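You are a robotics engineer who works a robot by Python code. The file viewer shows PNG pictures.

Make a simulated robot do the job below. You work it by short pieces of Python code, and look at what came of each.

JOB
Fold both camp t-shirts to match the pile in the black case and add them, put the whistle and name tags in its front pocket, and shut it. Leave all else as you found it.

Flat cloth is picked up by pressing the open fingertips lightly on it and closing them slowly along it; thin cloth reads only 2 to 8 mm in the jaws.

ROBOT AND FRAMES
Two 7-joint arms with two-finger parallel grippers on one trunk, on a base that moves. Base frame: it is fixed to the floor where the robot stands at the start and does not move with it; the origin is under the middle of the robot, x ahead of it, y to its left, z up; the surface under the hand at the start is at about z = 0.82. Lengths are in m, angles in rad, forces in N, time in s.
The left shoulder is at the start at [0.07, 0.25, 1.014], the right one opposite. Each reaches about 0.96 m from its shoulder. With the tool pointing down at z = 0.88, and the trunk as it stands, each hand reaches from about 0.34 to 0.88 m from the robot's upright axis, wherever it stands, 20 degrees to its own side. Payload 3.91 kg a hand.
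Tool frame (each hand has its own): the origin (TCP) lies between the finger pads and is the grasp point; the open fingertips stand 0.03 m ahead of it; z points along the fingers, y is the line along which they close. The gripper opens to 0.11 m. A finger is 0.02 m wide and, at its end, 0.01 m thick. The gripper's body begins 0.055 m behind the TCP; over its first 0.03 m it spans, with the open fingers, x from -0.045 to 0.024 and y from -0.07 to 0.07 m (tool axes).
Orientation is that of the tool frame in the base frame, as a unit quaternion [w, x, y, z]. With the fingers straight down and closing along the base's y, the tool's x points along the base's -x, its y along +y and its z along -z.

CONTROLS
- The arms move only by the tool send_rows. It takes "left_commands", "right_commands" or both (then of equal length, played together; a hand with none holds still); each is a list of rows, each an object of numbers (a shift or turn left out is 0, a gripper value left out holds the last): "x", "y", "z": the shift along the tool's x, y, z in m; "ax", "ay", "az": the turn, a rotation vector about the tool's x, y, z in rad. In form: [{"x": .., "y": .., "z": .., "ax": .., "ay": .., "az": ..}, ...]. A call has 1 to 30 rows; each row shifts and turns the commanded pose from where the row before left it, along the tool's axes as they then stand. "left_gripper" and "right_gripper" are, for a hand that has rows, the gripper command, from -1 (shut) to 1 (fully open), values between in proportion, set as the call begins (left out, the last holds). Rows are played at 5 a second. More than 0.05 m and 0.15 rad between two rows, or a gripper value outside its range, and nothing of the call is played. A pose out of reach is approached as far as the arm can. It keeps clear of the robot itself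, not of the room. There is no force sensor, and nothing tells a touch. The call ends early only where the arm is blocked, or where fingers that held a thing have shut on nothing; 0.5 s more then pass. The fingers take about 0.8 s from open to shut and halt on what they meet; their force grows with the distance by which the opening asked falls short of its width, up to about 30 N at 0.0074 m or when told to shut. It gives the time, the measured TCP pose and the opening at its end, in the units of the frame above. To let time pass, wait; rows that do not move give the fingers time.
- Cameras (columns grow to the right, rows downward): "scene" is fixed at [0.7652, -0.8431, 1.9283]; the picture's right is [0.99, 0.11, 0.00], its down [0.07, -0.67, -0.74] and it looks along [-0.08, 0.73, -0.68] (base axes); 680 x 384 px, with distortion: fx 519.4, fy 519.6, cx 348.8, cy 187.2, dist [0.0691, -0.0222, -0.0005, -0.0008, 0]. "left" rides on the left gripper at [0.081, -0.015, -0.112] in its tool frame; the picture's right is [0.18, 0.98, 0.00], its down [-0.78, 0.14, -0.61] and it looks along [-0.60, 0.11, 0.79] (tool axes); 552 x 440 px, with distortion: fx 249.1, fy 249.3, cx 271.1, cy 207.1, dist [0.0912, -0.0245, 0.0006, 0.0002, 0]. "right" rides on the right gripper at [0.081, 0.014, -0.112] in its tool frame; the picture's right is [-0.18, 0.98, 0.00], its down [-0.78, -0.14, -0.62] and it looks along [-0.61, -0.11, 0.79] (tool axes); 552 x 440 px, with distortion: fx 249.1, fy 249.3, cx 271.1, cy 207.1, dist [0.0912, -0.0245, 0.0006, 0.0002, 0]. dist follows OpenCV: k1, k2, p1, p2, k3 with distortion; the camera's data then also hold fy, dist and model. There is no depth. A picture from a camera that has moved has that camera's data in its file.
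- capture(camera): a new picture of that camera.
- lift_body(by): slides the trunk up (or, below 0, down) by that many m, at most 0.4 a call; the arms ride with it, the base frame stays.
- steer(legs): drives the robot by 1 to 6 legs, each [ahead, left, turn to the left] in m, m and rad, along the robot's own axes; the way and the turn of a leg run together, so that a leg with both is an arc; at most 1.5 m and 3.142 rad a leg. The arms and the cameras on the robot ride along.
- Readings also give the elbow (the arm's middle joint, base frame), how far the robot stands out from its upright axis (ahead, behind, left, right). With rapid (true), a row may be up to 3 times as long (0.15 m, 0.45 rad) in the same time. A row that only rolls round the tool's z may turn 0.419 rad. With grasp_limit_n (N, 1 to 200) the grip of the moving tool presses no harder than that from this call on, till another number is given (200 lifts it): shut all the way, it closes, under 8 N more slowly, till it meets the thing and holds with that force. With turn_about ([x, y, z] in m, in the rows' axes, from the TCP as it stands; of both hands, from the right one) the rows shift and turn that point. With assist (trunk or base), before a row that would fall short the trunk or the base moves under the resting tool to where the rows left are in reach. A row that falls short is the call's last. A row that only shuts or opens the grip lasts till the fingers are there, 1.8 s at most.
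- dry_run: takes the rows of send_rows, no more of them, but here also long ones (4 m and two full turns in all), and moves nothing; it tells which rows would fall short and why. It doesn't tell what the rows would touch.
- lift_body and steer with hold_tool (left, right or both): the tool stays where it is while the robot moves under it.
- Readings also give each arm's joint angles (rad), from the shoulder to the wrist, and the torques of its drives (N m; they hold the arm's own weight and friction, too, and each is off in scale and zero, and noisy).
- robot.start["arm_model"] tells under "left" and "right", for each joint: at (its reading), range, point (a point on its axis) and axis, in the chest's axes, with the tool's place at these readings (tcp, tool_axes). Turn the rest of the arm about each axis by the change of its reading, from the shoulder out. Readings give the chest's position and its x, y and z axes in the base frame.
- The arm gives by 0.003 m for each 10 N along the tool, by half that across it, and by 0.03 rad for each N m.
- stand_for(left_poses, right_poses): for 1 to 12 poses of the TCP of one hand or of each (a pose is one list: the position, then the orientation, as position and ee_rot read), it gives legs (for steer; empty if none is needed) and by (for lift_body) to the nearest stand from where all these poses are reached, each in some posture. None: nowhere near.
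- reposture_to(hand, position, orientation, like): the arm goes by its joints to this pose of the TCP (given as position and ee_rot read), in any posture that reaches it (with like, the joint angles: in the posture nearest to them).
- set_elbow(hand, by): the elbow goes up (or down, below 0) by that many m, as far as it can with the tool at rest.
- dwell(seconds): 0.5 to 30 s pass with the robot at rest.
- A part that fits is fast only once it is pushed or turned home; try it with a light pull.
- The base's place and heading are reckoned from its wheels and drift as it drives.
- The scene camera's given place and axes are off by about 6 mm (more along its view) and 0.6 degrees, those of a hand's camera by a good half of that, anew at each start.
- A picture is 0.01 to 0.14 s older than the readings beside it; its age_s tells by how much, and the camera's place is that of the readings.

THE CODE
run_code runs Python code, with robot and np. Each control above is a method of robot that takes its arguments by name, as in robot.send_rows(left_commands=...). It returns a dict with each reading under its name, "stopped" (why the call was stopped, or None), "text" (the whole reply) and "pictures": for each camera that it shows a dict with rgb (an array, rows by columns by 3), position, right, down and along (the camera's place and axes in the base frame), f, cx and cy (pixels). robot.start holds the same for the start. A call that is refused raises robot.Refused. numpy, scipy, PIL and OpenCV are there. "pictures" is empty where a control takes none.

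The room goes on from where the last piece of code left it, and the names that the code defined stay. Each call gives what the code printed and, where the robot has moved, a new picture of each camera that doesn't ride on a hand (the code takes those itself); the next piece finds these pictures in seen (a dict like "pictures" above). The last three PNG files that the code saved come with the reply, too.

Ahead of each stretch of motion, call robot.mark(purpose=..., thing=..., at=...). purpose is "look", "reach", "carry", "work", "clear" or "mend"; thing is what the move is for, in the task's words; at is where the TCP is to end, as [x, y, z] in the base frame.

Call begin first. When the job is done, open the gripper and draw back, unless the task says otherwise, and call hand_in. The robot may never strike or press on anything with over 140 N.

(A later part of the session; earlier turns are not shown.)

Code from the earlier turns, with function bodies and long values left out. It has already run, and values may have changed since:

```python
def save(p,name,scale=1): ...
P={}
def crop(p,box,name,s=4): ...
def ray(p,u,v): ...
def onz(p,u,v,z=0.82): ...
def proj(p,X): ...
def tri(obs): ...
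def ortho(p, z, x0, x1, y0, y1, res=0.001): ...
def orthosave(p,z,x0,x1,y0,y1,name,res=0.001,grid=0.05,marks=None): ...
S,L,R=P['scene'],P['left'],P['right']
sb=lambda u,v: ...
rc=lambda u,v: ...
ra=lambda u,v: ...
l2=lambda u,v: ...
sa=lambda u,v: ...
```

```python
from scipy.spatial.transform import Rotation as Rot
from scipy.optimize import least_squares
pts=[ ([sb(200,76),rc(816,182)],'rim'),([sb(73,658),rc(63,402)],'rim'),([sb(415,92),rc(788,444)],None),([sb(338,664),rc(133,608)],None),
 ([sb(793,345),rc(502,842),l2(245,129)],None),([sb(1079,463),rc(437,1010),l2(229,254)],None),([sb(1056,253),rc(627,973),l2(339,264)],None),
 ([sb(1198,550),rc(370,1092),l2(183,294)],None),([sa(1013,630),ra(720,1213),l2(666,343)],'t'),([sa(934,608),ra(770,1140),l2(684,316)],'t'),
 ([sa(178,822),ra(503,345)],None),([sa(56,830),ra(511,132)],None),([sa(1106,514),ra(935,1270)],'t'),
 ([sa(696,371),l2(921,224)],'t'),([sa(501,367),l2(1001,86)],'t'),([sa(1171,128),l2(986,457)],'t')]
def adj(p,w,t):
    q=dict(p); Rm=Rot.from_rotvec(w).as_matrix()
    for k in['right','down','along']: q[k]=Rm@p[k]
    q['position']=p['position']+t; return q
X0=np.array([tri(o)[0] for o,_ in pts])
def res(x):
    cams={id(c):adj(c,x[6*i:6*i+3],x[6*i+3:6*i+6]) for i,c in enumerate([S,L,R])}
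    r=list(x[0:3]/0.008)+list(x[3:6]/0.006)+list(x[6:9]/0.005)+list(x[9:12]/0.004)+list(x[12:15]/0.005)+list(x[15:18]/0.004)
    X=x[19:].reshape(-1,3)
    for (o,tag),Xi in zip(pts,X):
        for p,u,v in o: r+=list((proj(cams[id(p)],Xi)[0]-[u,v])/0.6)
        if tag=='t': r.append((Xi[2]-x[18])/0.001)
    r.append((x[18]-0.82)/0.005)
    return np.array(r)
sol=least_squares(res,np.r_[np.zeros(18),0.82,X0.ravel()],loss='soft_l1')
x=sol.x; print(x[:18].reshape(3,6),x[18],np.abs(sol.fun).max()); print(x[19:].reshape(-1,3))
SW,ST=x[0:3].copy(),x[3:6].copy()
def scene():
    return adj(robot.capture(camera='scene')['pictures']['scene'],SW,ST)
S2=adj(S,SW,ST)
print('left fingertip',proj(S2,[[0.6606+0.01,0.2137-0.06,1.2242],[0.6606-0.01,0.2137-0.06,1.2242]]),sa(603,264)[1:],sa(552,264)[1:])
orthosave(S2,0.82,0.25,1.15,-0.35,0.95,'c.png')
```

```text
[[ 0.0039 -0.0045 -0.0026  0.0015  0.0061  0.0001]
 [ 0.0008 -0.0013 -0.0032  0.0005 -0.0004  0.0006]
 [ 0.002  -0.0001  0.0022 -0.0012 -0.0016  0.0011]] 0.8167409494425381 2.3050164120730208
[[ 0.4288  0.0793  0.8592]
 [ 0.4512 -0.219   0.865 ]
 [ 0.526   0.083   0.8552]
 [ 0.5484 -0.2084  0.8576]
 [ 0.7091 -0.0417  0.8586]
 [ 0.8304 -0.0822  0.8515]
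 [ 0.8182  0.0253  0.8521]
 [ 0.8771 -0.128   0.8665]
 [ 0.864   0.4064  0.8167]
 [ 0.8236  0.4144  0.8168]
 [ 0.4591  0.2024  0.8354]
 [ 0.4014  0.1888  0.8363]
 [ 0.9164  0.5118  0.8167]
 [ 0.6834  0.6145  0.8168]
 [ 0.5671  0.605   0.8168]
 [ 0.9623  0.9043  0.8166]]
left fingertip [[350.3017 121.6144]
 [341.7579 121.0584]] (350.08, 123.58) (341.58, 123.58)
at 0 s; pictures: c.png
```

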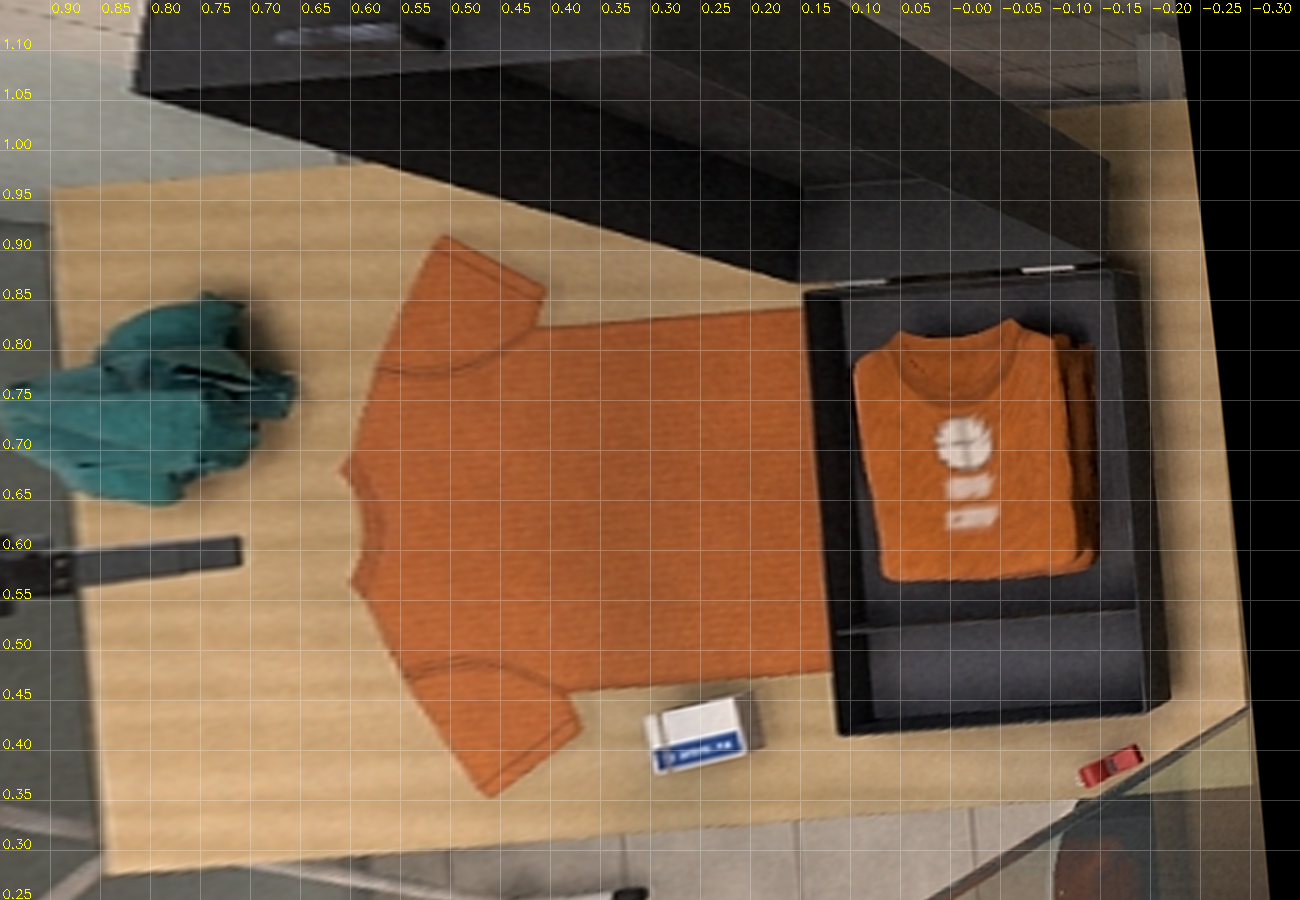

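```python
def onplane(p,u,v,p0,n):
    o,d=ray(p,u,v); return o+d*((np.array(p0)-o)@n)/(d@n)
TH=np.radians(4.5); ea=np.array([np.cos(TH),np.sin(TH),0]); eb=np.array([-np.sin(TH),np.cos(TH),0]); ez=np.array([0,0,1.])
O=np.array([0.664,0.109,0.0])
def W(a,b,z): return O+a*ea+b*eb+z*ez
def AB(X): X=np.array(X)-O; return np.array([X@ea,X@eb,X[2]])
cl=np.array([0.4288,0.0793,0.862]); cr=np.array([0.4512,-0.219,0.862])
print('case',AB(cl),AB(cr))
for nm,(u,v),p0 in [('TLf',(1181/2.5,287/2.5),cl),('TLb',(1290/2.5,302/2.5),cl),('TRf',(1240/2.5,532/2.5),cr),('TRb',(1378/2.5,552/2.5),cr),('BLf',(1049/2.5,611/2.5),cl),('BRf',(1070/2.5,858/2.5),cr),('BRb',(1178/2.5,872/2.5),cr),('hingeR',(1060/2.5,860/2.5),cr),('h1',(1227/2.5,350/2.5),(cl+cr)/2+0.05*eb),('h2',(1236/2.5,408/2.5),(cl+cr)/2-0.05*eb)]:
    X=onplane(S2,u-.3,v-.3,p0,eb); print(nm,X,AB(X))
for nm,(u,v) in [('pile nl',(515,180)),('pile nr',(490,550)),('pile fl',(990,168)),('pile fr',(1030,545))]:
    print(nm,AB(onz(S2,*sb(u,v)[1:],0.855)))
RD=np.array([[-1,0,0],[0,1,0],[0,0,-1.]])
def Rz(a): return Rot.from_rotvec([0,0,a]).as_matrix()
def Rax(ax,a): return Rot.from_rotvec(np.array(ax)/np.linalg.norm(ax)*a).as_matrix()
def down(yaw_deg): return Rz(TH+np.radians(yaw_deg))@RD
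def q2R(q): return Rot.from_quat([q[1],q[2],q[3],q[0]]).as_matrix()
def R2q(Rm): q=Rot.from_matrix(Rm).as_quat(); return [q[3],q[0],q[1],q[2]]
def pose(p,Rm): return [float(v) for v in list(p)+R2q(Rm)]
lp=[pose(W(-0.245,0.35,0.85),down(-90)),pose(W(0.245,0.35,0.85),down(-90))]
rp=[pose(W(-0.16,0.03,0.85),down(90)),pose(W(0.16,0.04,0.85),down(90))]
print(robot.stand_for(left_poses=lp,right_poses=rp))
print(robot.stand_for(left_poses=lp[:1],right_poses=rp[:1]))
for z in [0.85,0.95,1.05,1.1]: print('chest',z,onz(S2,143,146,z),onz(S2,122,242,z),onz(S2,121,302,z))
```

```text
case [-0.2368 -0.0112  0.862 ] [-0.2379 -0.3103  0.862 ]
TLf [0.9371 0.1193 1.287 ] [ 0.273  -0.0112  1.287 ]
TLb [1.0323 0.1268 1.273 ] [ 0.3686 -0.0112  1.273 ]
TRf [ 0.9562 -0.1793  1.2896] [ 0.2687 -0.3103  1.2896]
TRb [ 1.0535 -0.1716  1.273 ] [ 0.3663 -0.3103  1.273 ]
BLf [0.865  0.1136 0.8643] [ 0.2008 -0.0112  0.8643]
BRf [ 0.8841 -0.1849  0.8682] [ 0.1963 -0.3103  0.8682]
BRb [ 0.9837 -0.1771  0.8505] [ 0.2963 -0.3103  0.8505]
hingeR [ 0.8755 -0.1856  0.8643] [ 0.1877 -0.3103  0.8643]
h1 [0.9652 0.0216 1.2954] [ 0.2934 -0.1107  1.2954]
h2 [ 0.958  -0.0792  1.3181] [ 0.2784 -0.2107  1.3181]
pile nl [-0.0906 -0.0659  0.855 ]
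pile nr [-0.0853 -0.2536  0.855 ]
pile fl [ 0.1196 -0.053   0.855 ]
pile fr [ 0.1289 -0.2453  0.855 ]
{'stopped': None, 'text': 'legs: None\nby: None', 'legs': None, 'by': None, 'pictures': {}}
{'stopped': None, 'text': 'legs: []\nby: 0.0', 'legs': [], 'by': 0.0, 'pictures': {}}
chest 0.85 [-0.049  0.462  0.85 ] [0.0605 0.0488 0.85  ] [ 0.1406 -0.1379  0.85  ]
chest 0.95 [0.0267 0.3416 0.95  ] [ 0.126  -0.0333  0.95  ] [ 0.1986 -0.2027  0.95  ]
chest 1.05 [0.1023 0.2211 1.05  ] [ 0.1915 -0.1155  1.05  ] [ 0.2567 -0.2675  1.05  ]
chest 1.1 [0.1401 0.1609 1.1   ] [ 0.2242 -0.1565  1.1   ] [ 0.2857 -0.3     1.1   ]
at 0 s; pictures: scene
```

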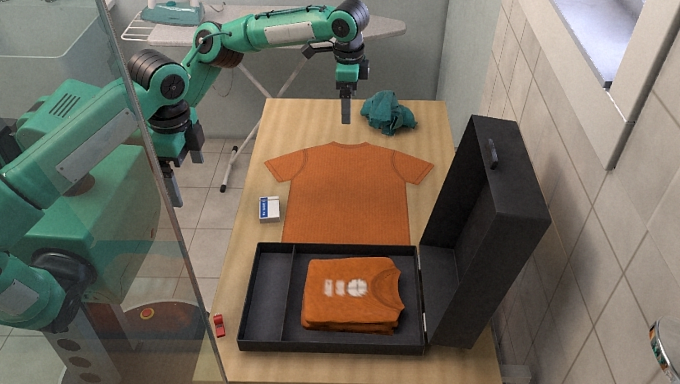

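```python
def sf(lp=None,rp=None):
    kw={}
    if lp: kw['left_poses']=lp
    if rp: kw['right_poses']=rp
    r=robot.stand_for(**kw); return r['legs'],r['by']
print(sf(lp[1:],rp[1:]))
print(sf(lp[1:],None),sf(None,rp[1:]),sf(lp,None),sf(None,rp))
for a in [0.22,0.19,0.16]:
    print(a,sf([pose(W(-a,0.37,0.85),down(-90)),pose(W(a,0.37,0.85),down(-90))],rp))
```

```text
(None, None)
([[0.075, 0.225, 0.0], [0.0, 0.0, -0.524]], 0.0) ([[0.075, 0.075, 0.0], [0.0, 0.0, 0.524]], 0.0) ([[0.075, 0.0, 0.0], [0.0, 0.0, -0.524]], 0.0) ([[0.075, 0.075, 0.0], [0.0, 0.0, 0.524]], 0.0)
0.22 ([[0.075, 0.3, 0.0]], 0.0)
0.19 ([[0.075, 0.3, 0.0]], 0.0)
0.16 ([[0.075, 0.3, 0.0]], 0.0)
at 0 s; pictures: scene
```

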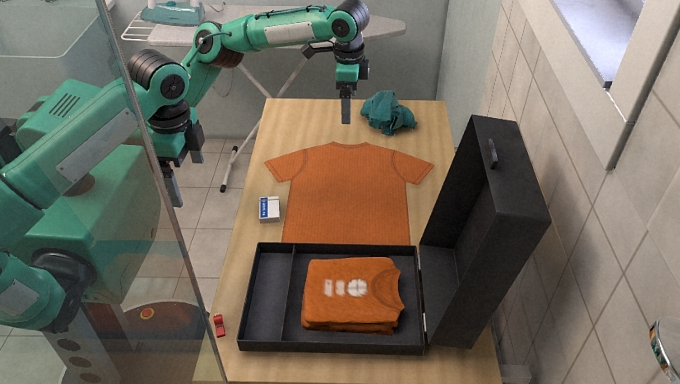

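```python
robot.mark(purpose='reach',thing='camp t-shirt',at=[0.71,0.57,1.25])
r=robot.steer(legs=[[0.080,0.309,0.0805]])
print(r['text'])
ST8=r
def cam(c):
    return scene() if c=='scene' else robot.capture(camera=c)['pictures'][c]
L1,R1=cam('left'),cam('right')
save(L1,'a.png',2.5); save(R1,'b.png',2)
```

```text
t: 2.5
left_position: [0.7124, 0.5737, 1.2538]
left_ee_rot: [0.0, -0.039, 0.999, -0.003]
left_gripper_width: 0.1099
left_joint angles: [2.473, 0.209, -2.388, 0.768, 2.536, -1.887, 0.346]
left_joint torques: [20.91, -1.07, 3.5, -7.44, -0.06, -0.14, -0.11]
left_elbow: [0.3701, 0.6539, 1.3139]
right_position: [0.4774, 0.1979, 1.3097]
right_ee_rot: [-0.002, -0.038, 0.999, -0.004]
right_gripper_width: 0.1099
right_joint angles: [2.862, 0.457, -2.049, 1.484, -0.489, 1.909, -2.222]
right_joint torques: [10.93, -3.03, 3.85, -7.18, 0.12, 0.09, -0.08]
right_elbow: [0.278, -0.0859, 1.3641]
trunk travel left (down, up): [-0.449, 0.491]
robot x, y, heading: [0.0683, 0.3081, 0.073]
stands out: [0.71, 0.29, 0.4, 0.5]
chest position: [0.0725, 0.3115, 1.014]
chest axes: [[0.9973, 0.0739, -0.0036], [-0.0739, 0.9973, -0.0004], [0.0036, 0.0007, 1.0]]
at 3 s; pictures: scene, a.png, b.png
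```

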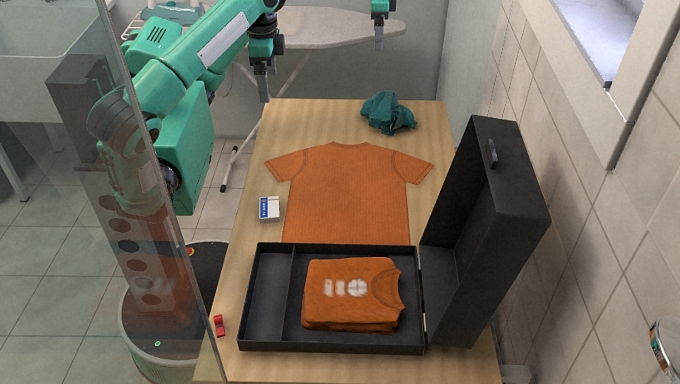

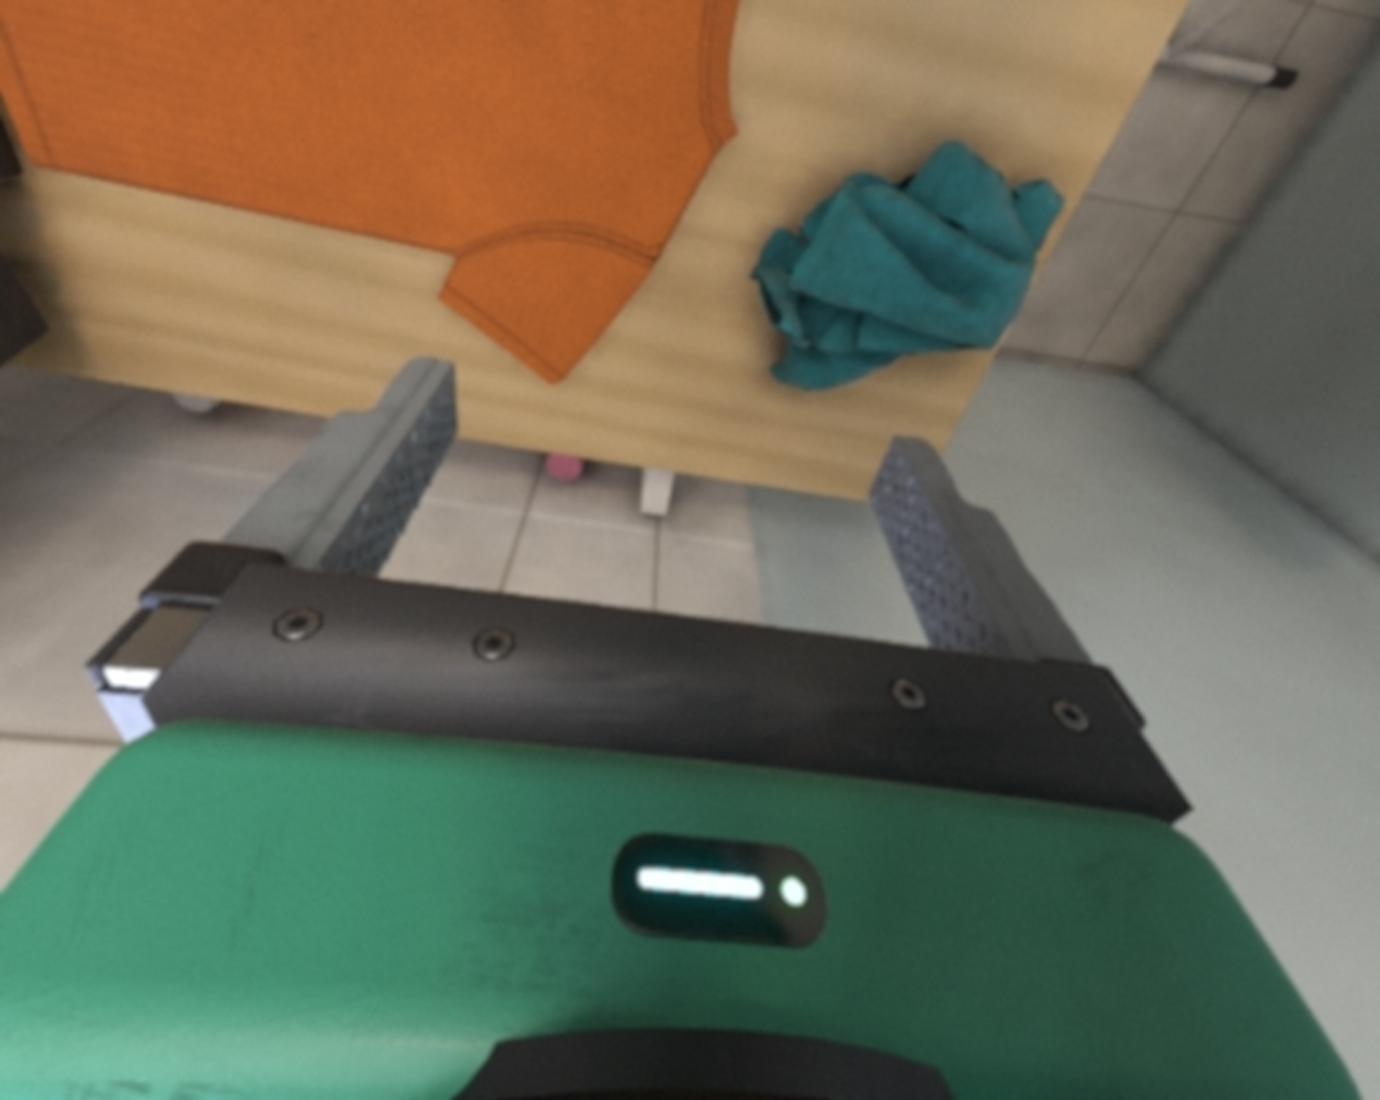

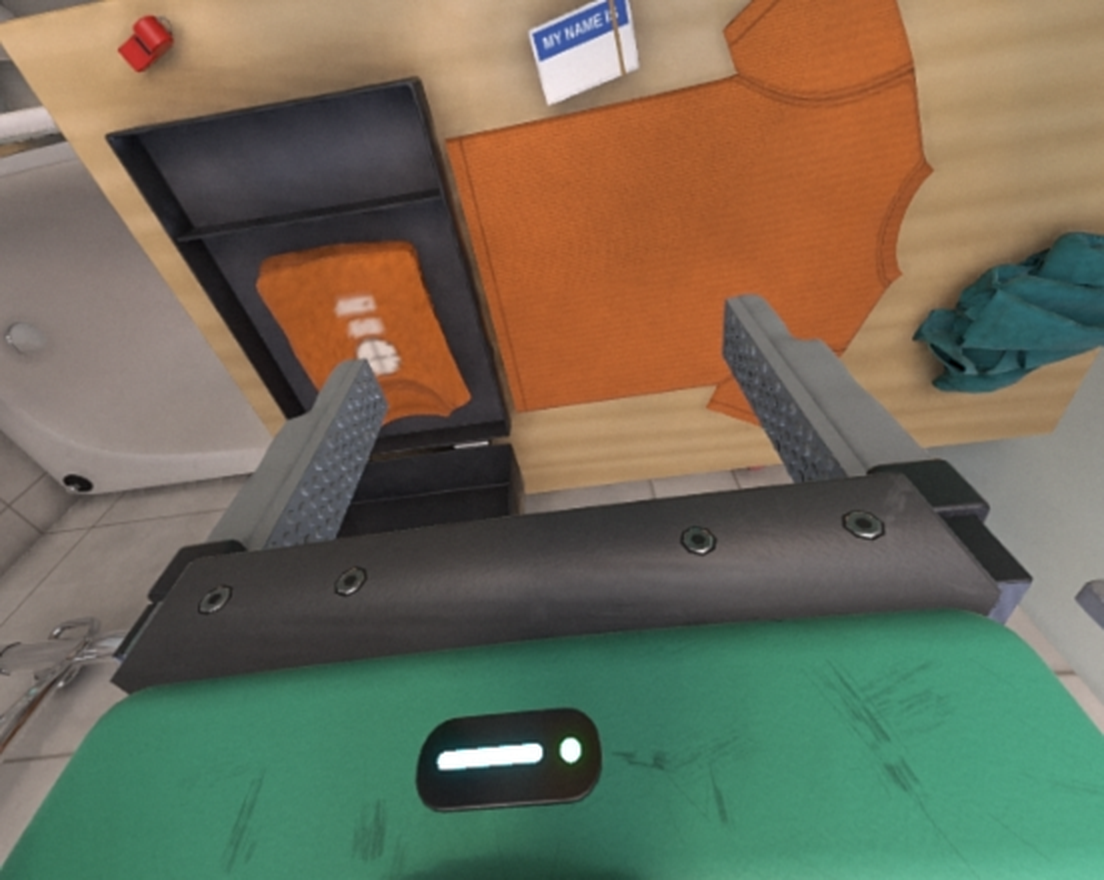

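```python
crop(L1,(285,40,440,170),'a.png',7)
crop(R1,(210,0,552,220),'b.png',4.5)
orthosave(R1,0.819,0.3,1.0,-0.3,0.9,'c.png',marks=[W(0.2836,0.3815,0),W(-0.1815,0,0),W(0.1815,0,0),W(-0.1815,0.292,0),W(0.1815,0.292,0),W(0.058,0.502,0),W(-0.058,0.502,0),W(-0.223,0.2806,0)])
```

```text
at 3 s; pictures: a.png, b.png, c.png
```

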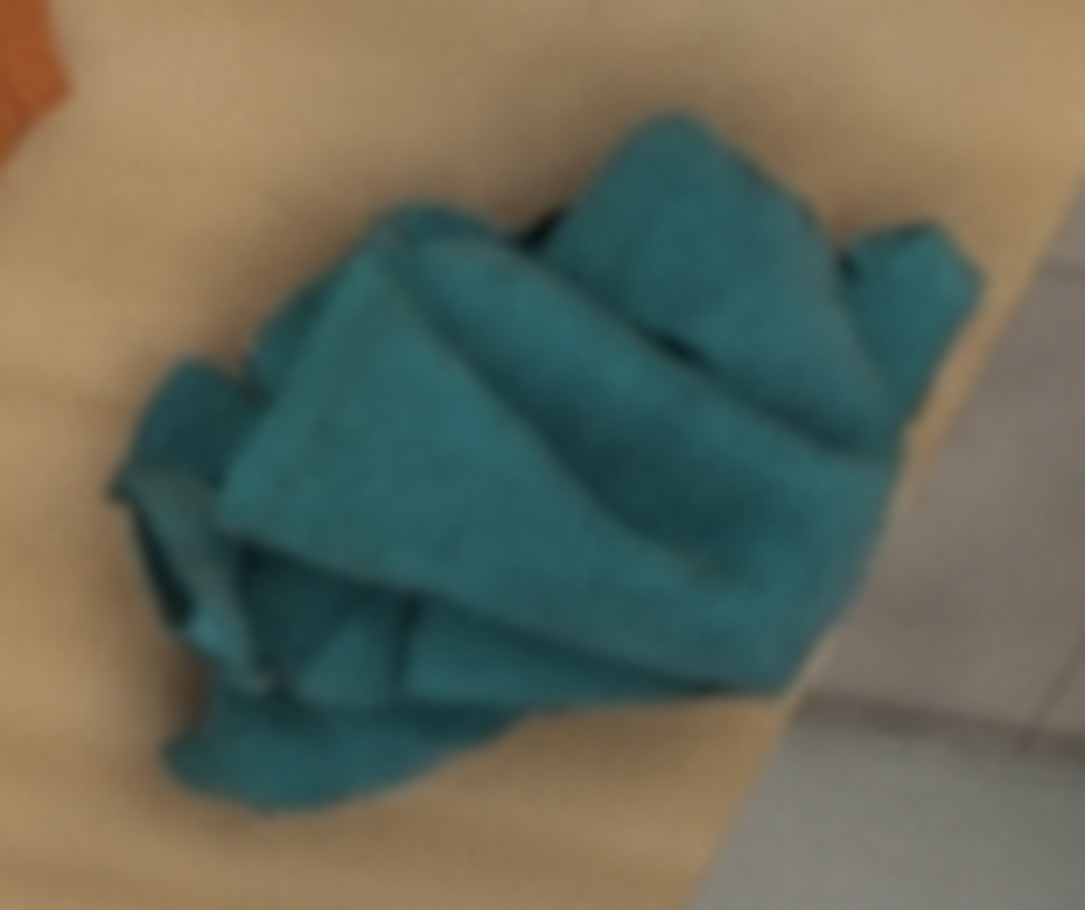

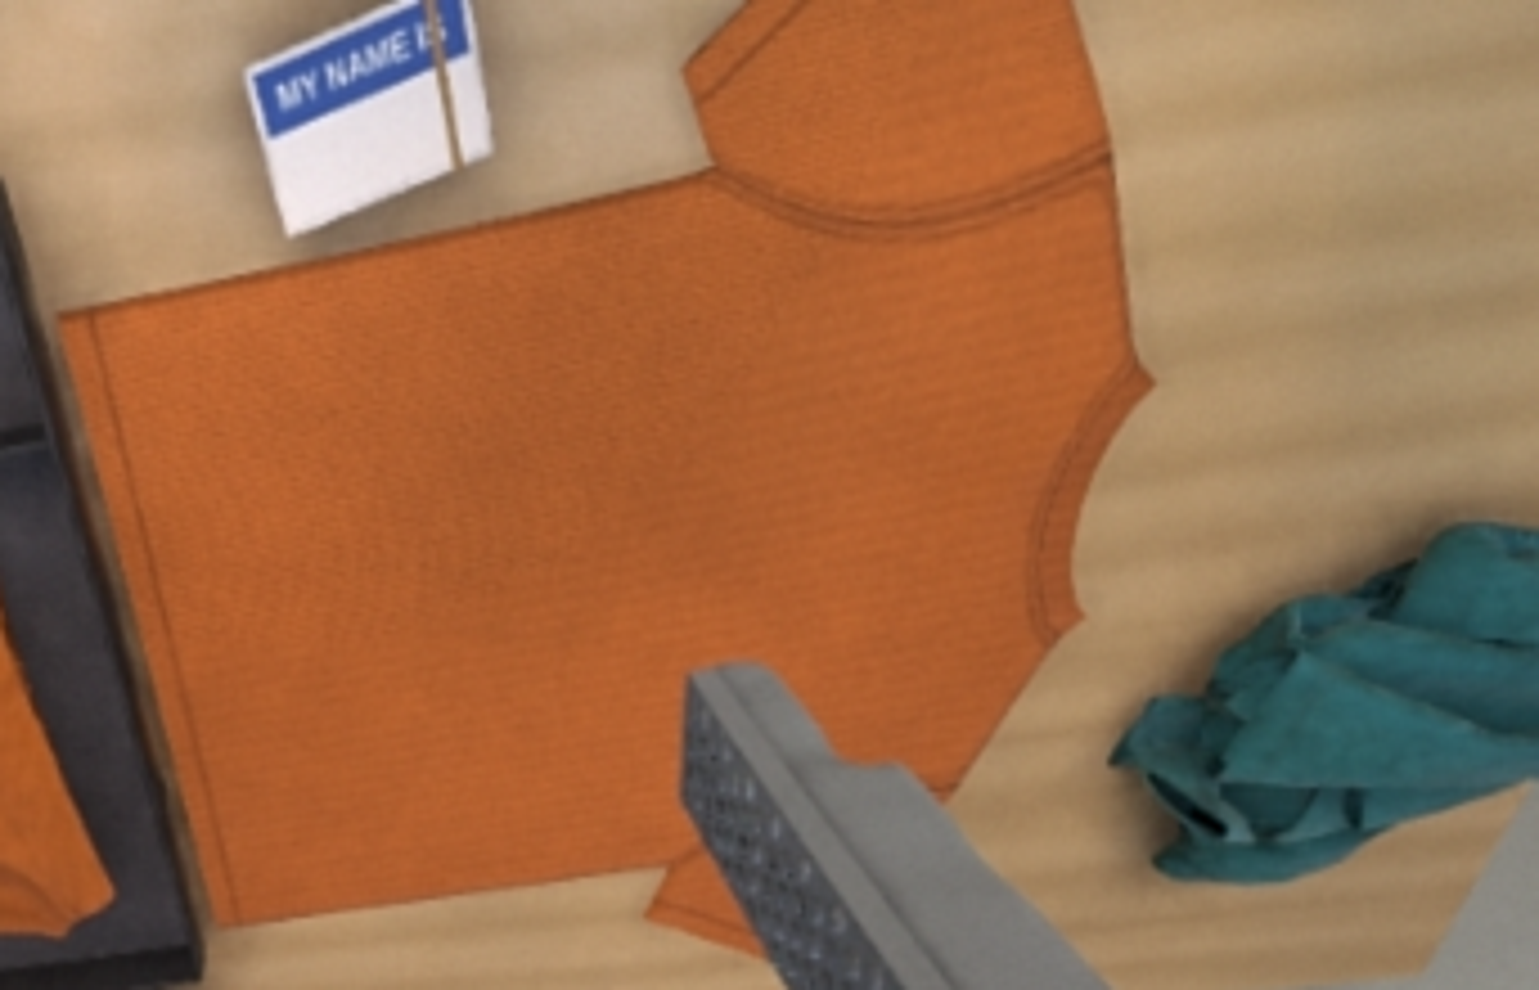

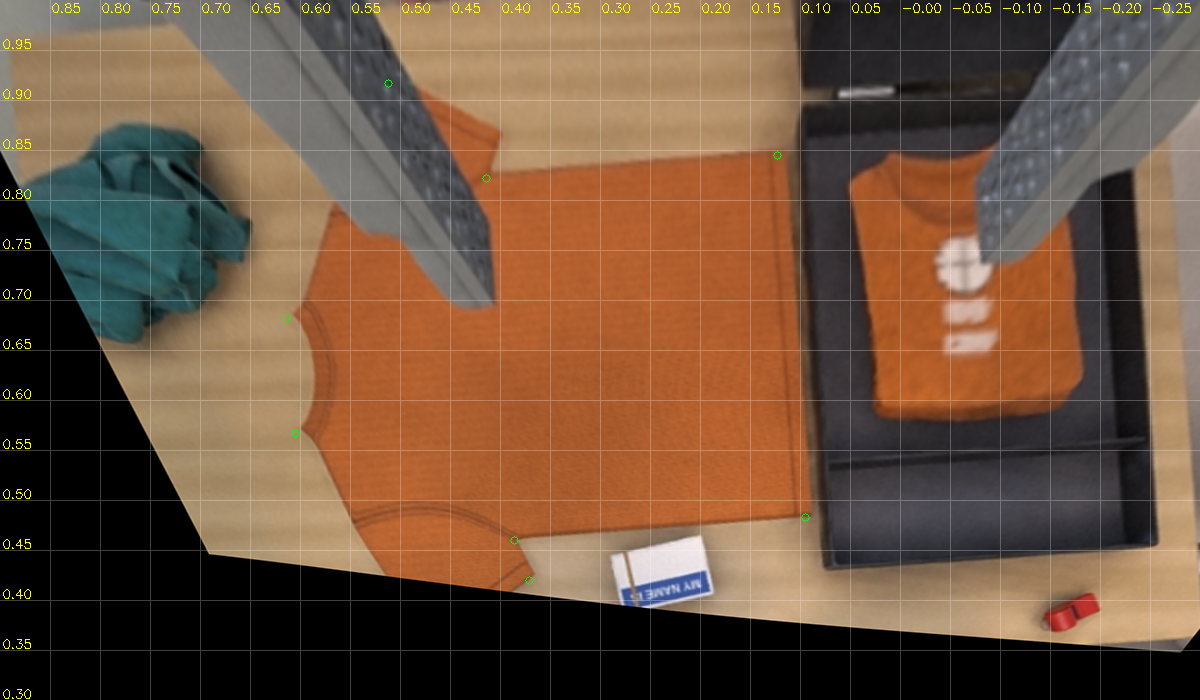

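```python
from scipy.spatial.transform import Slerp
from scipy.interpolate import PchipInterpolator
CUR={}
def upd(r):
    global LAST
    LAST=r
    for h in ['left','right']:
        CUR[h]=(np.array(r[h+'_position'],float),q2R(r[h+'_ee_rot']))
upd(ST8)
CMD={h:CUR[h] for h in CUR}
def g(w): return float(np.clip(w/0.11*2-1,-1,1))
def sample(start,wps,n,ease=True,ts=None):
    ps=np.array([start[0]]+[w[0] for w in wps]); Rs=Rot.from_matrix(np.array([start[1]]+[w[1] for w in wps]))
    if ts is None:
        d=np.maximum(np.linalg.norm(np.diff(ps,axis=0),axis=1),(Rs[:-1].inv()*Rs[1:]).magnitude()/3)+1e-6
        t=np.r_[0,np.cumsum(d)]/d.sum()
    else: t=np.r_[0,ts]/ts[-1]
    s=np.linspace(0,1,n+1)[1:]
    if ease and n>3: s=0.55*s+0.45*(3*s**2-2*s**3)
    s=np.clip(s,0,1); t[-1]=1
    pp=PchipInterpolator(t,ps)(s); RR=Slerp(t,Rs)(s).as_matrix()
    return list(zip(pp,RR))
def torows(start,poses):
    p,Rm=start; rows=[]
    for q,Q in poses:
        d=Rm.T@(q-p); w=Rot.from_matrix(Rm.T@Q).as_rotvec()
        rows.append(dict(x=float(d[0]),y=float(d[1]),z=float(d[2]),ax=float(w[0]),ay=float(w[1]),az=float(w[2]))); p,Rm=q,Q
    return rows
def plan(wl=None,wr=None,step=0.04,rstep=0.14,n=None,ts=None,ease=True):
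    W_={h:w for h,w in(('left',wl),('right',wr)) if w}
    for k in range(n or 1,200):
        poses={h:sample(CMD[h],w,k,ease,ts) for h,w in W_.items()}
        rows={h:torows(CMD[h],poses[h]) for h in W_}
        if all(np.linalg.norm([r['x'],r['y'],r['z']])<=step and np.linalg.norm([r['ax'],r['ay'],r['az']])<=rstep for h in rows for r in rows[h]): break
    return poses,rows
def brief(r):
    print('t',r['t'],'stopped',r['stopped'])
    for h in['left','right']:
        e=CUR[h][0]-CMD[h][0]
        print(' ',h,'ab',AB(CUR[h][0]),'err',e,'rot %.3f'%Rot.from_matrix(CMD[h][1].T@CUR[h][1]).magnitude(),'w',r[h+'_gripper_width'],'j',r[h+'_joint angles'],'elb',r[h+'_elbow'])
def dry(wl=None,wr=None,**kw):
    poses,rows=plan(wl,wr,**kw); n=len(next(iter(rows.values())))
    if n>30: poses,rows=plan(wl,wr,step=1,rstep=1,n=30,ts=kw.get('ts'))
    r=robot.dry_run(**{h+'_commands':rows[h] for h in rows}); print(n,'rows:',r['text'])
def go(wl=None,wr=None,gl=None,gr=None,lim=None,quiet=False,extra=None,**kw):
    poses,rows=plan(wl,wr,**kw); n=len(next(iter(rows.values())))
    for i in range(0,n,30):
        a={h+'_commands':rows[h][i:i+30] for h in rows}
        if i==0:
            if gl is not None: a['left_gripper']=g(gl)
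            if gr is not None: a['right_gripper']=g(gr)
            if lim is not None: a['grasp_limit_n']=lim
        if extra: a.update(extra)
        r=robot.send_rows(**a); upd(r)
        if r['stopped']:
            print('STOPPED',r['text'])
            for h in rows: CMD[h]=CUR[h]
            break
        for h in rows: CMD[h]=poses[h][min(i+30,n)-1]
    if not quiet: brief(r)
    return r
ZT=0.818
wl=[(W(-0.235,0.355,0.96),down(-90)),(W(-0.235,0.355,0.87),down(-90))]
for y in(90,-90):
    wr=[(W(-0.155,0.035,0.96),down(y)),(W(-0.155,0.035,0.87),down(y))]
    dry(wl,wr)
```

```text
18 rows: right hand would fall short: row 13, 14, 15 (row 13: joint 6, 7 at its end (1 is at the shoulder); short by 0.029 m and 0.105 rad; another posture of the arm reaches the last pose; with assist the robot looks for a place from which the rows are in reach)
18 rows: every row is in reach
at 3 s; pictures: scene
```

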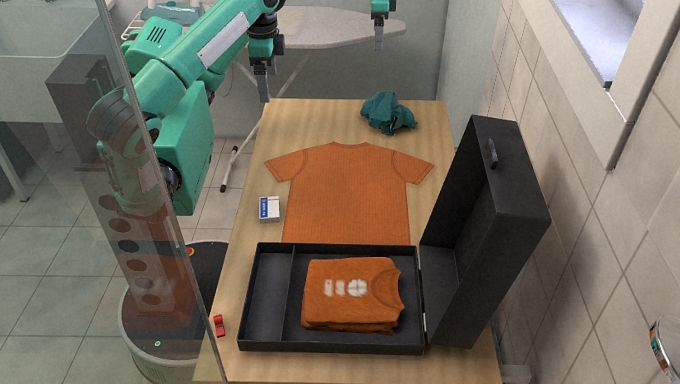

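```python
wl=[(W(-0.225,0.36,0.97),down(-90)),(W(-0.225,0.36,0.875),down(-90))]
wr=[(W(-0.155,0.03,0.97),down(-90)),(W(-0.155,0.03,0.875),down(-90))]
robot.mark(purpose='reach',thing='camp t-shirt',at=list(W(-0.225,0.36,0.85)))
r=go(wl,wr,gl=0.04,gr=0.036)
L2,R2=cam('left'),cam('right'); save(L2,'a.png',2); save(R2,'b.png',2)
print(r['left_joint torques'],r['right_joint torques'],r['chest position'])
```

```text
t 7.0 stopped None
  left ab [-0.2256  0.359   0.8758] err [-0.0005 -0.001   0.0008] rot 0.005 w 0.0399 j [2.232, 0.571, -2.047, 2.41, 1.901, -1.127, 0.07] elb [0.384, 0.7859, 1.22]
  right ab [-0.1553  0.0293  0.8758] err [-0.0002 -0.0007  0.0008] rot 0.003 w 0.036 j [2.25, 0.869, -2.182, 2.29, -1.286, 1.258, -0.335] elb [0.3962, -0.2122, 1.1759]
[15.09, -1.26, 6.56, -3.08, -0.06, -0.17, -0.14] [15.08, -6.78, 7.66, -3.58, 0.22, 0.06, -0.03] [0.0721, 0.3104, 1.0138]
at 7 s; pictures: scene, a.png, b.png
```

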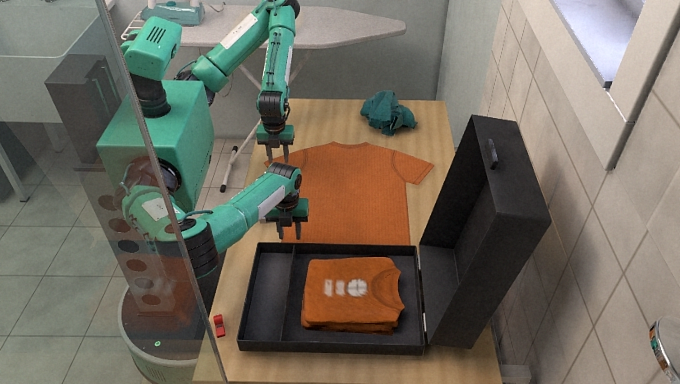

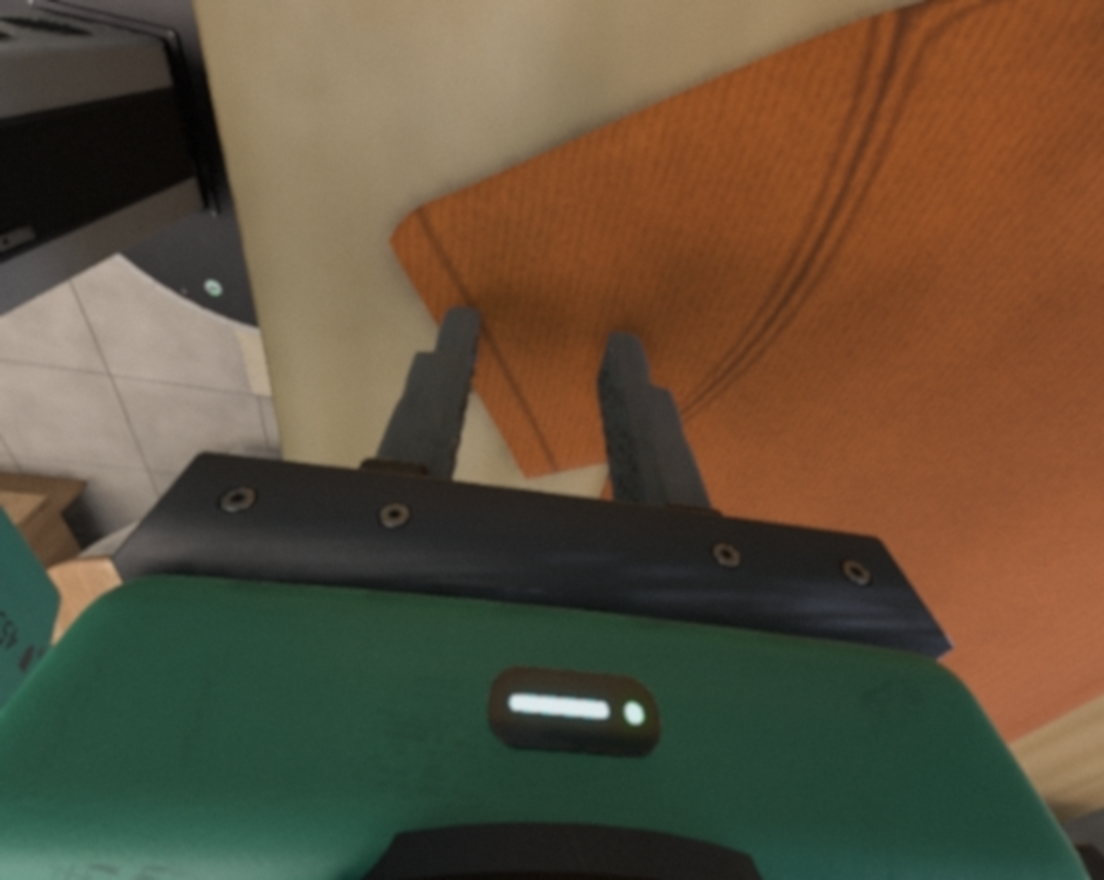

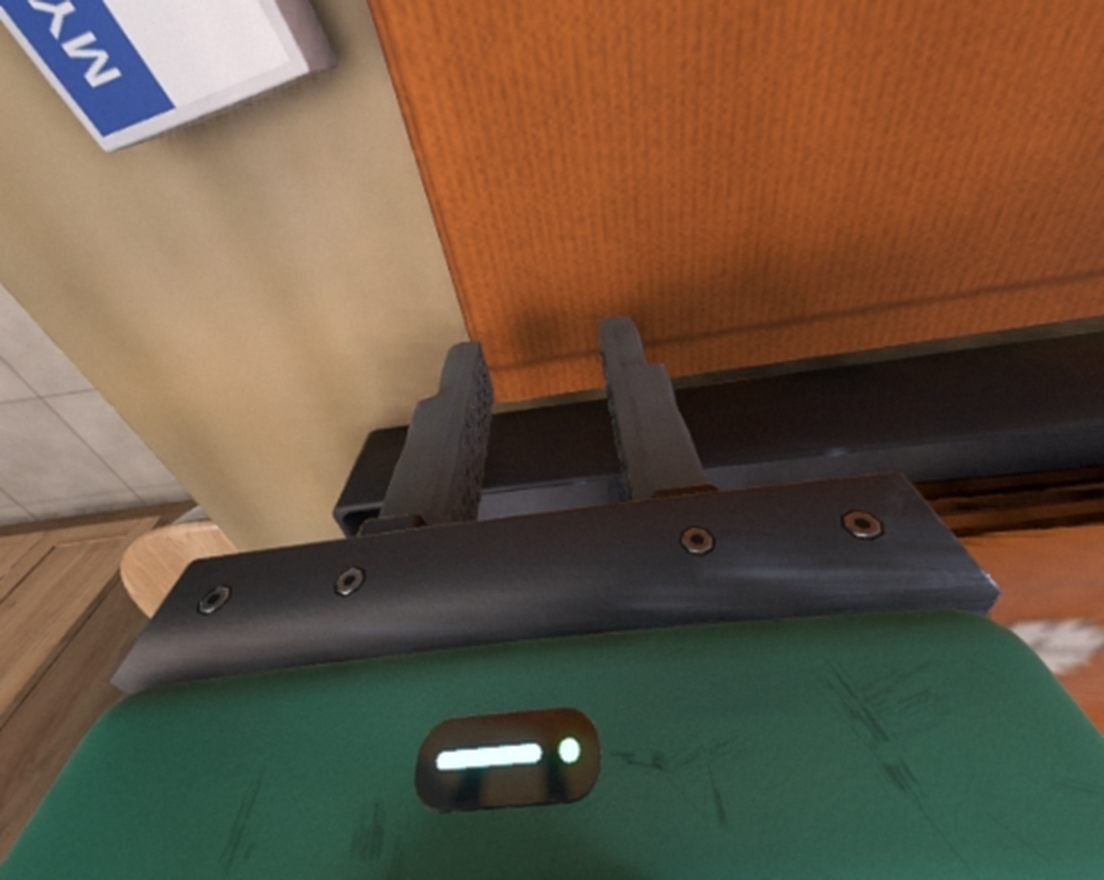

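```python
def px(p,u,v,s=2): return (p,u/s-0.5+0.5/s,v/s-0.5+0.5/s)
for nm,o in [('sleeve top',px(L2,390,241)),('sleeve low',px(L2,529,477)),('hem side',px(R2,466,335)),('side2',px(R2,372,5)),('hem',px(R2,500,404)),('hem2',px(R2,1100,318)),('tags top corner',px(R2,108,151)),('tags bottom',px(R2,332,66))]:
    print(nm,AB(onz(*o,0.819)))
X,e=tri([px(L2,529,477),px(R1,724,32)]); print(AB(X),e)
X,e=tri([px(L2,390,241),(S2,)+sa(84,497)[1:]]); print(AB(X),e)
X,e=tri([px(R2,108,151),px(R1,529,29)]); print('tags',AB(X),e)
X,e=tri([px(R2,311,72),px(R1,549,106)]); print('tags',AB(X),e)
crop(L2,(170,60,330,260),'a.png',5); crop(R2,(170,90,400,230),'b.png',6)
```

```text
sleeve top [-0.28    0.3742  0.819 ]
sleeve low [-0.2161  0.2735  0.819 ]
hem side [-0.1861  0.0236  0.819 ]
side2 [-0.1838  0.1178  0.819 ]
hem [-0.1808 -0.0104  0.819 ]
hem2 [ 0.0354 -0.0105  0.819 ]
tags top corner [-0.2717  0.0985  0.819 ]
tags bottom [-0.1993  0.1079  0.819 ]
[-0.2158  0.2757  0.8212] [0.0006, 0.0006]
[-0.2816  0.3739  0.8187] [0.0015, 0.0015]
tags [-0.2517  0.0999  0.8448] [0.0003, 0.0003]
tags [-0.1936  0.1079  0.8499] [0.0002, 0.0002]
at 7 s; pictures: a.png, b.png
```

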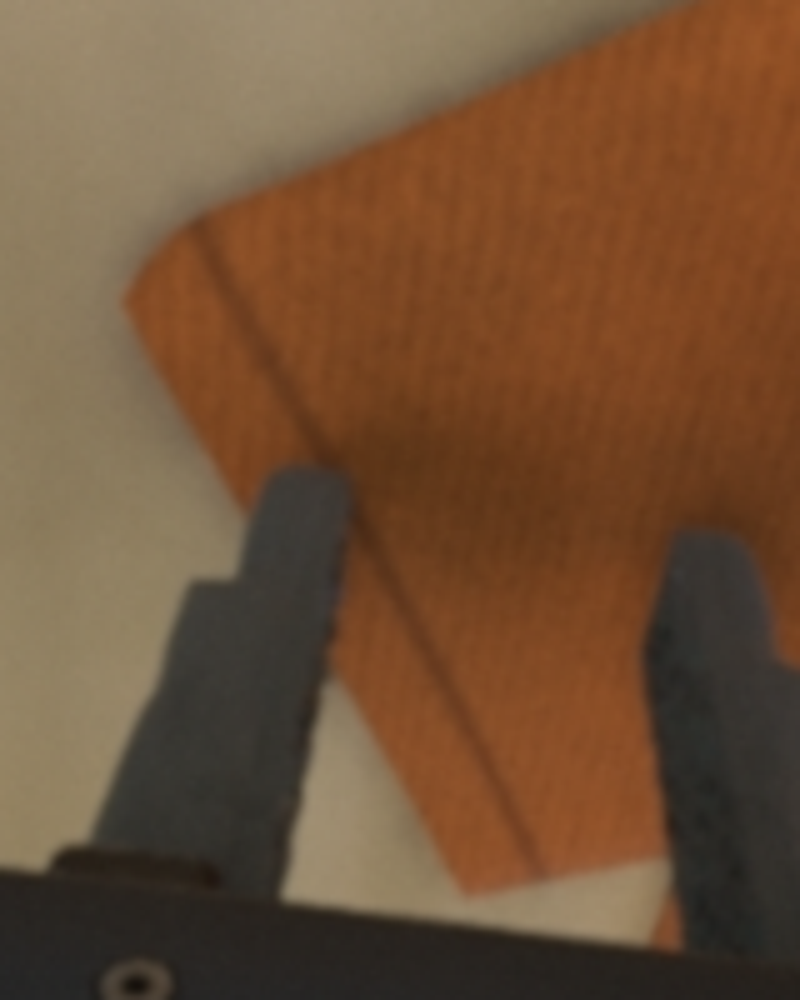

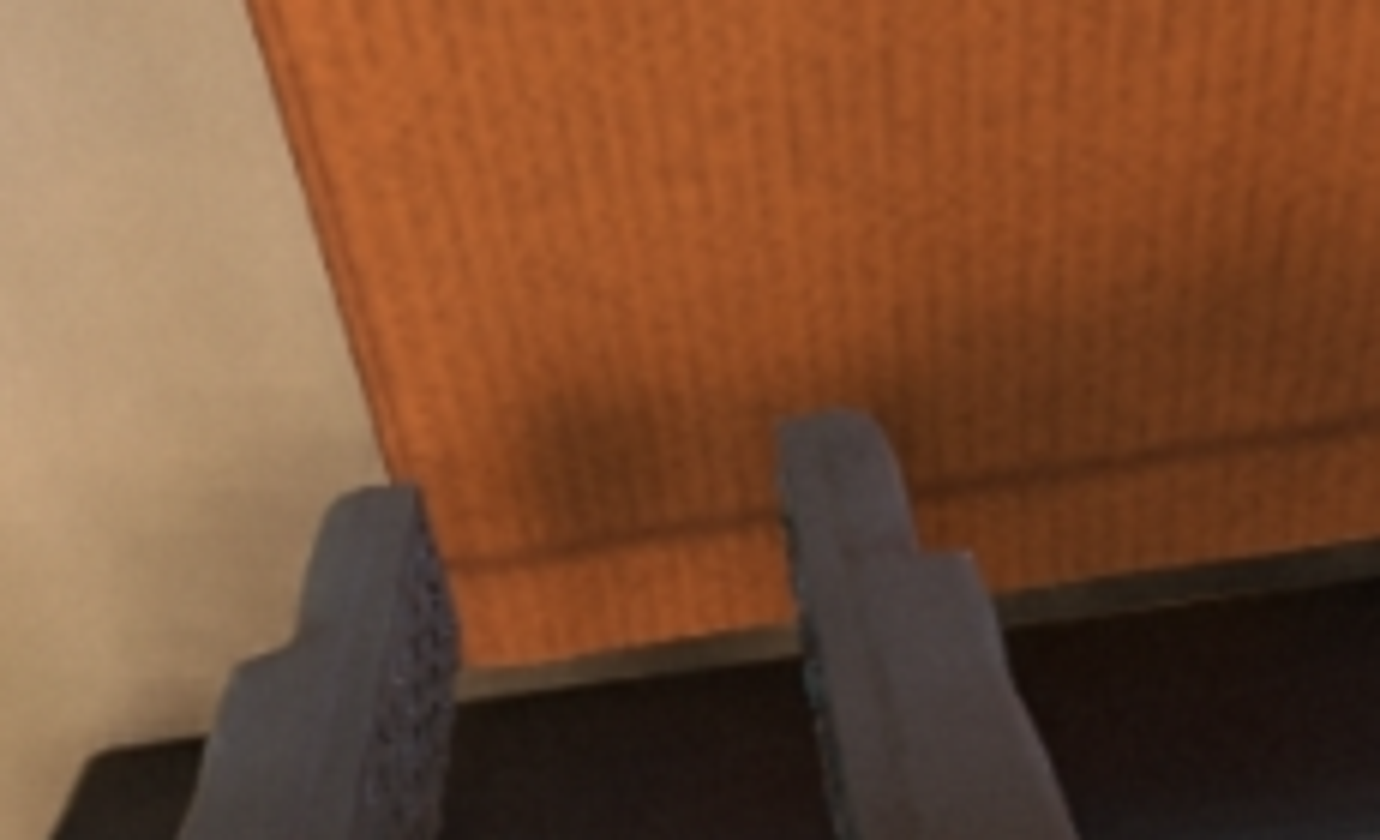

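```python
r=go([(W(-0.230,0.355,0.8505),down(-90))],[(W(-0.157,0.024,0.8505),down(-90))],n=5)
print(r['left_joint torques'],r['right_joint torques'])
L3,R3=cam('left'),cam('right'); crop(L3,(150,60,400,270),'a.png',4); crop(R3,(150,60,400,270),'b.png',4)
```

```text
t 8.3 stopped None
  left ab [-0.2302  0.3535  0.8538] err [-0.0001 -0.0015  0.0033] rot 0.006 w 0.0399 j [2.19, 0.532, -2.073, 2.423, 1.826, -1.087, 0.131] elb [0.3989, 0.774, 1.2119]
  right ab [-0.1572  0.0231  0.8523] err [-0.0001 -0.0009  0.0018] rot 0.004 w 0.036 j [2.162, 0.904, -2.155, 2.306, -1.372, 1.265, -0.312] elb [0.4009, -0.2199, 1.1509]
[13.48, -1.74, 5.6, -1.76, 0.03, 0.04, -0.18] [13.55, -5.0, 6.07, -1.63, 0.18, 0.13, -0.03]
at 8 s; pictures: scene, a.png, b.png
```

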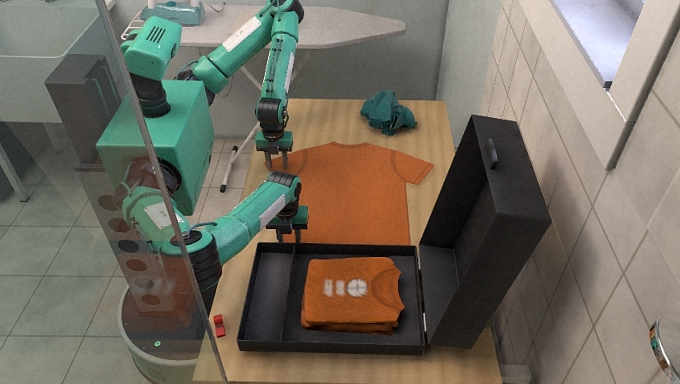

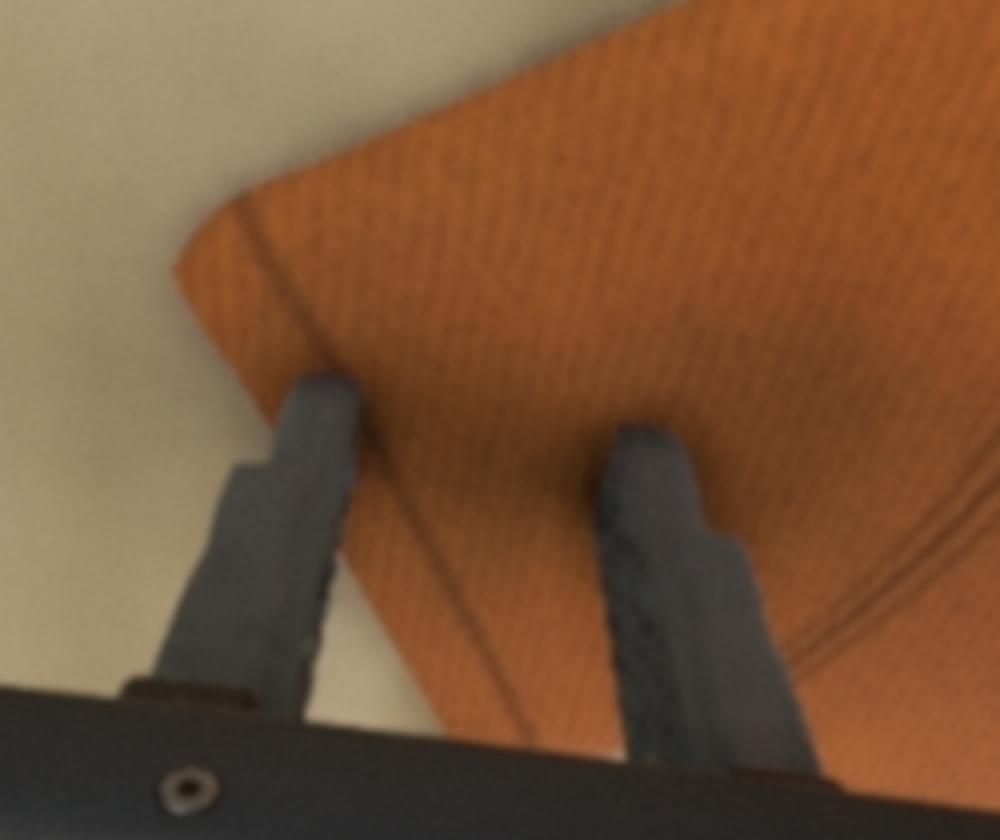

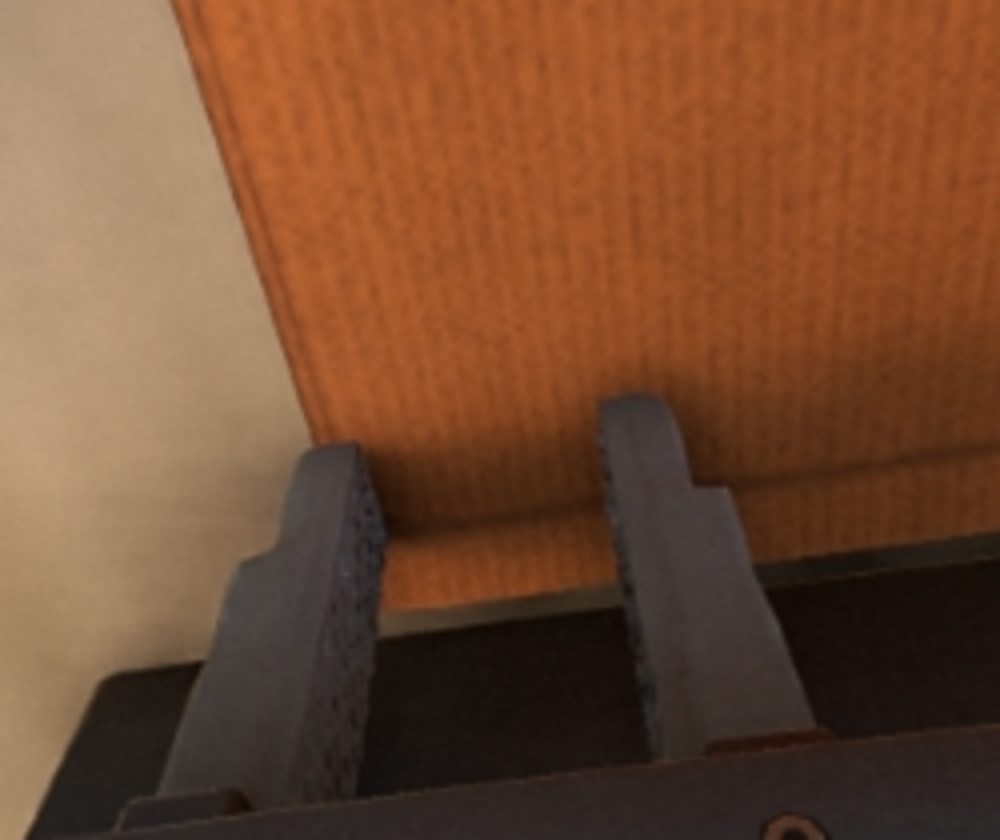

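```python
def grip(gl=None,gr=None,lim=None,n=1):
    a={}
    if gl is not None: a['left_commands']=[{}]*n; a['left_gripper']=g(gl)
    if gr is not None: a['right_commands']=[{}]*n; a['right_gripper']=g(gr)
    if lim: a['grasp_limit_n']=lim
    r=robot.send_rows(**a); upd(r); brief(r); return r
robot.mark(purpose='work',thing='camp t-shirt',at=list(CMD['left'][0]))
r=grip(0,0,lim=7)
L3,R3=cam('left'),cam('right'); crop(L3,(150,60,400,270),'a.png',4); crop(R3,(150,60,400,270),'b.png',4)
```

```text
t 11.5 stopped None
  left ab [-0.2307  0.3535  0.8536] err [-0.0006 -0.0016  0.0031] rot 0.005 w 0.004 j [2.185, 0.538, -2.07, 2.423, 1.827, -1.087, 0.122] elb [0.399, 0.776, 1.2101]
  right ab [-0.1576  0.0225  0.8524] err [-0.0005 -0.0015  0.0019] rot 0.004 w 0.0046 j [2.161, 0.908, -2.152, 2.306, -1.368, 1.267, -0.314] elb [0.4009, -0.2209, 1.1499]
at 12 s; pictures: scene, a.png, b.png
```

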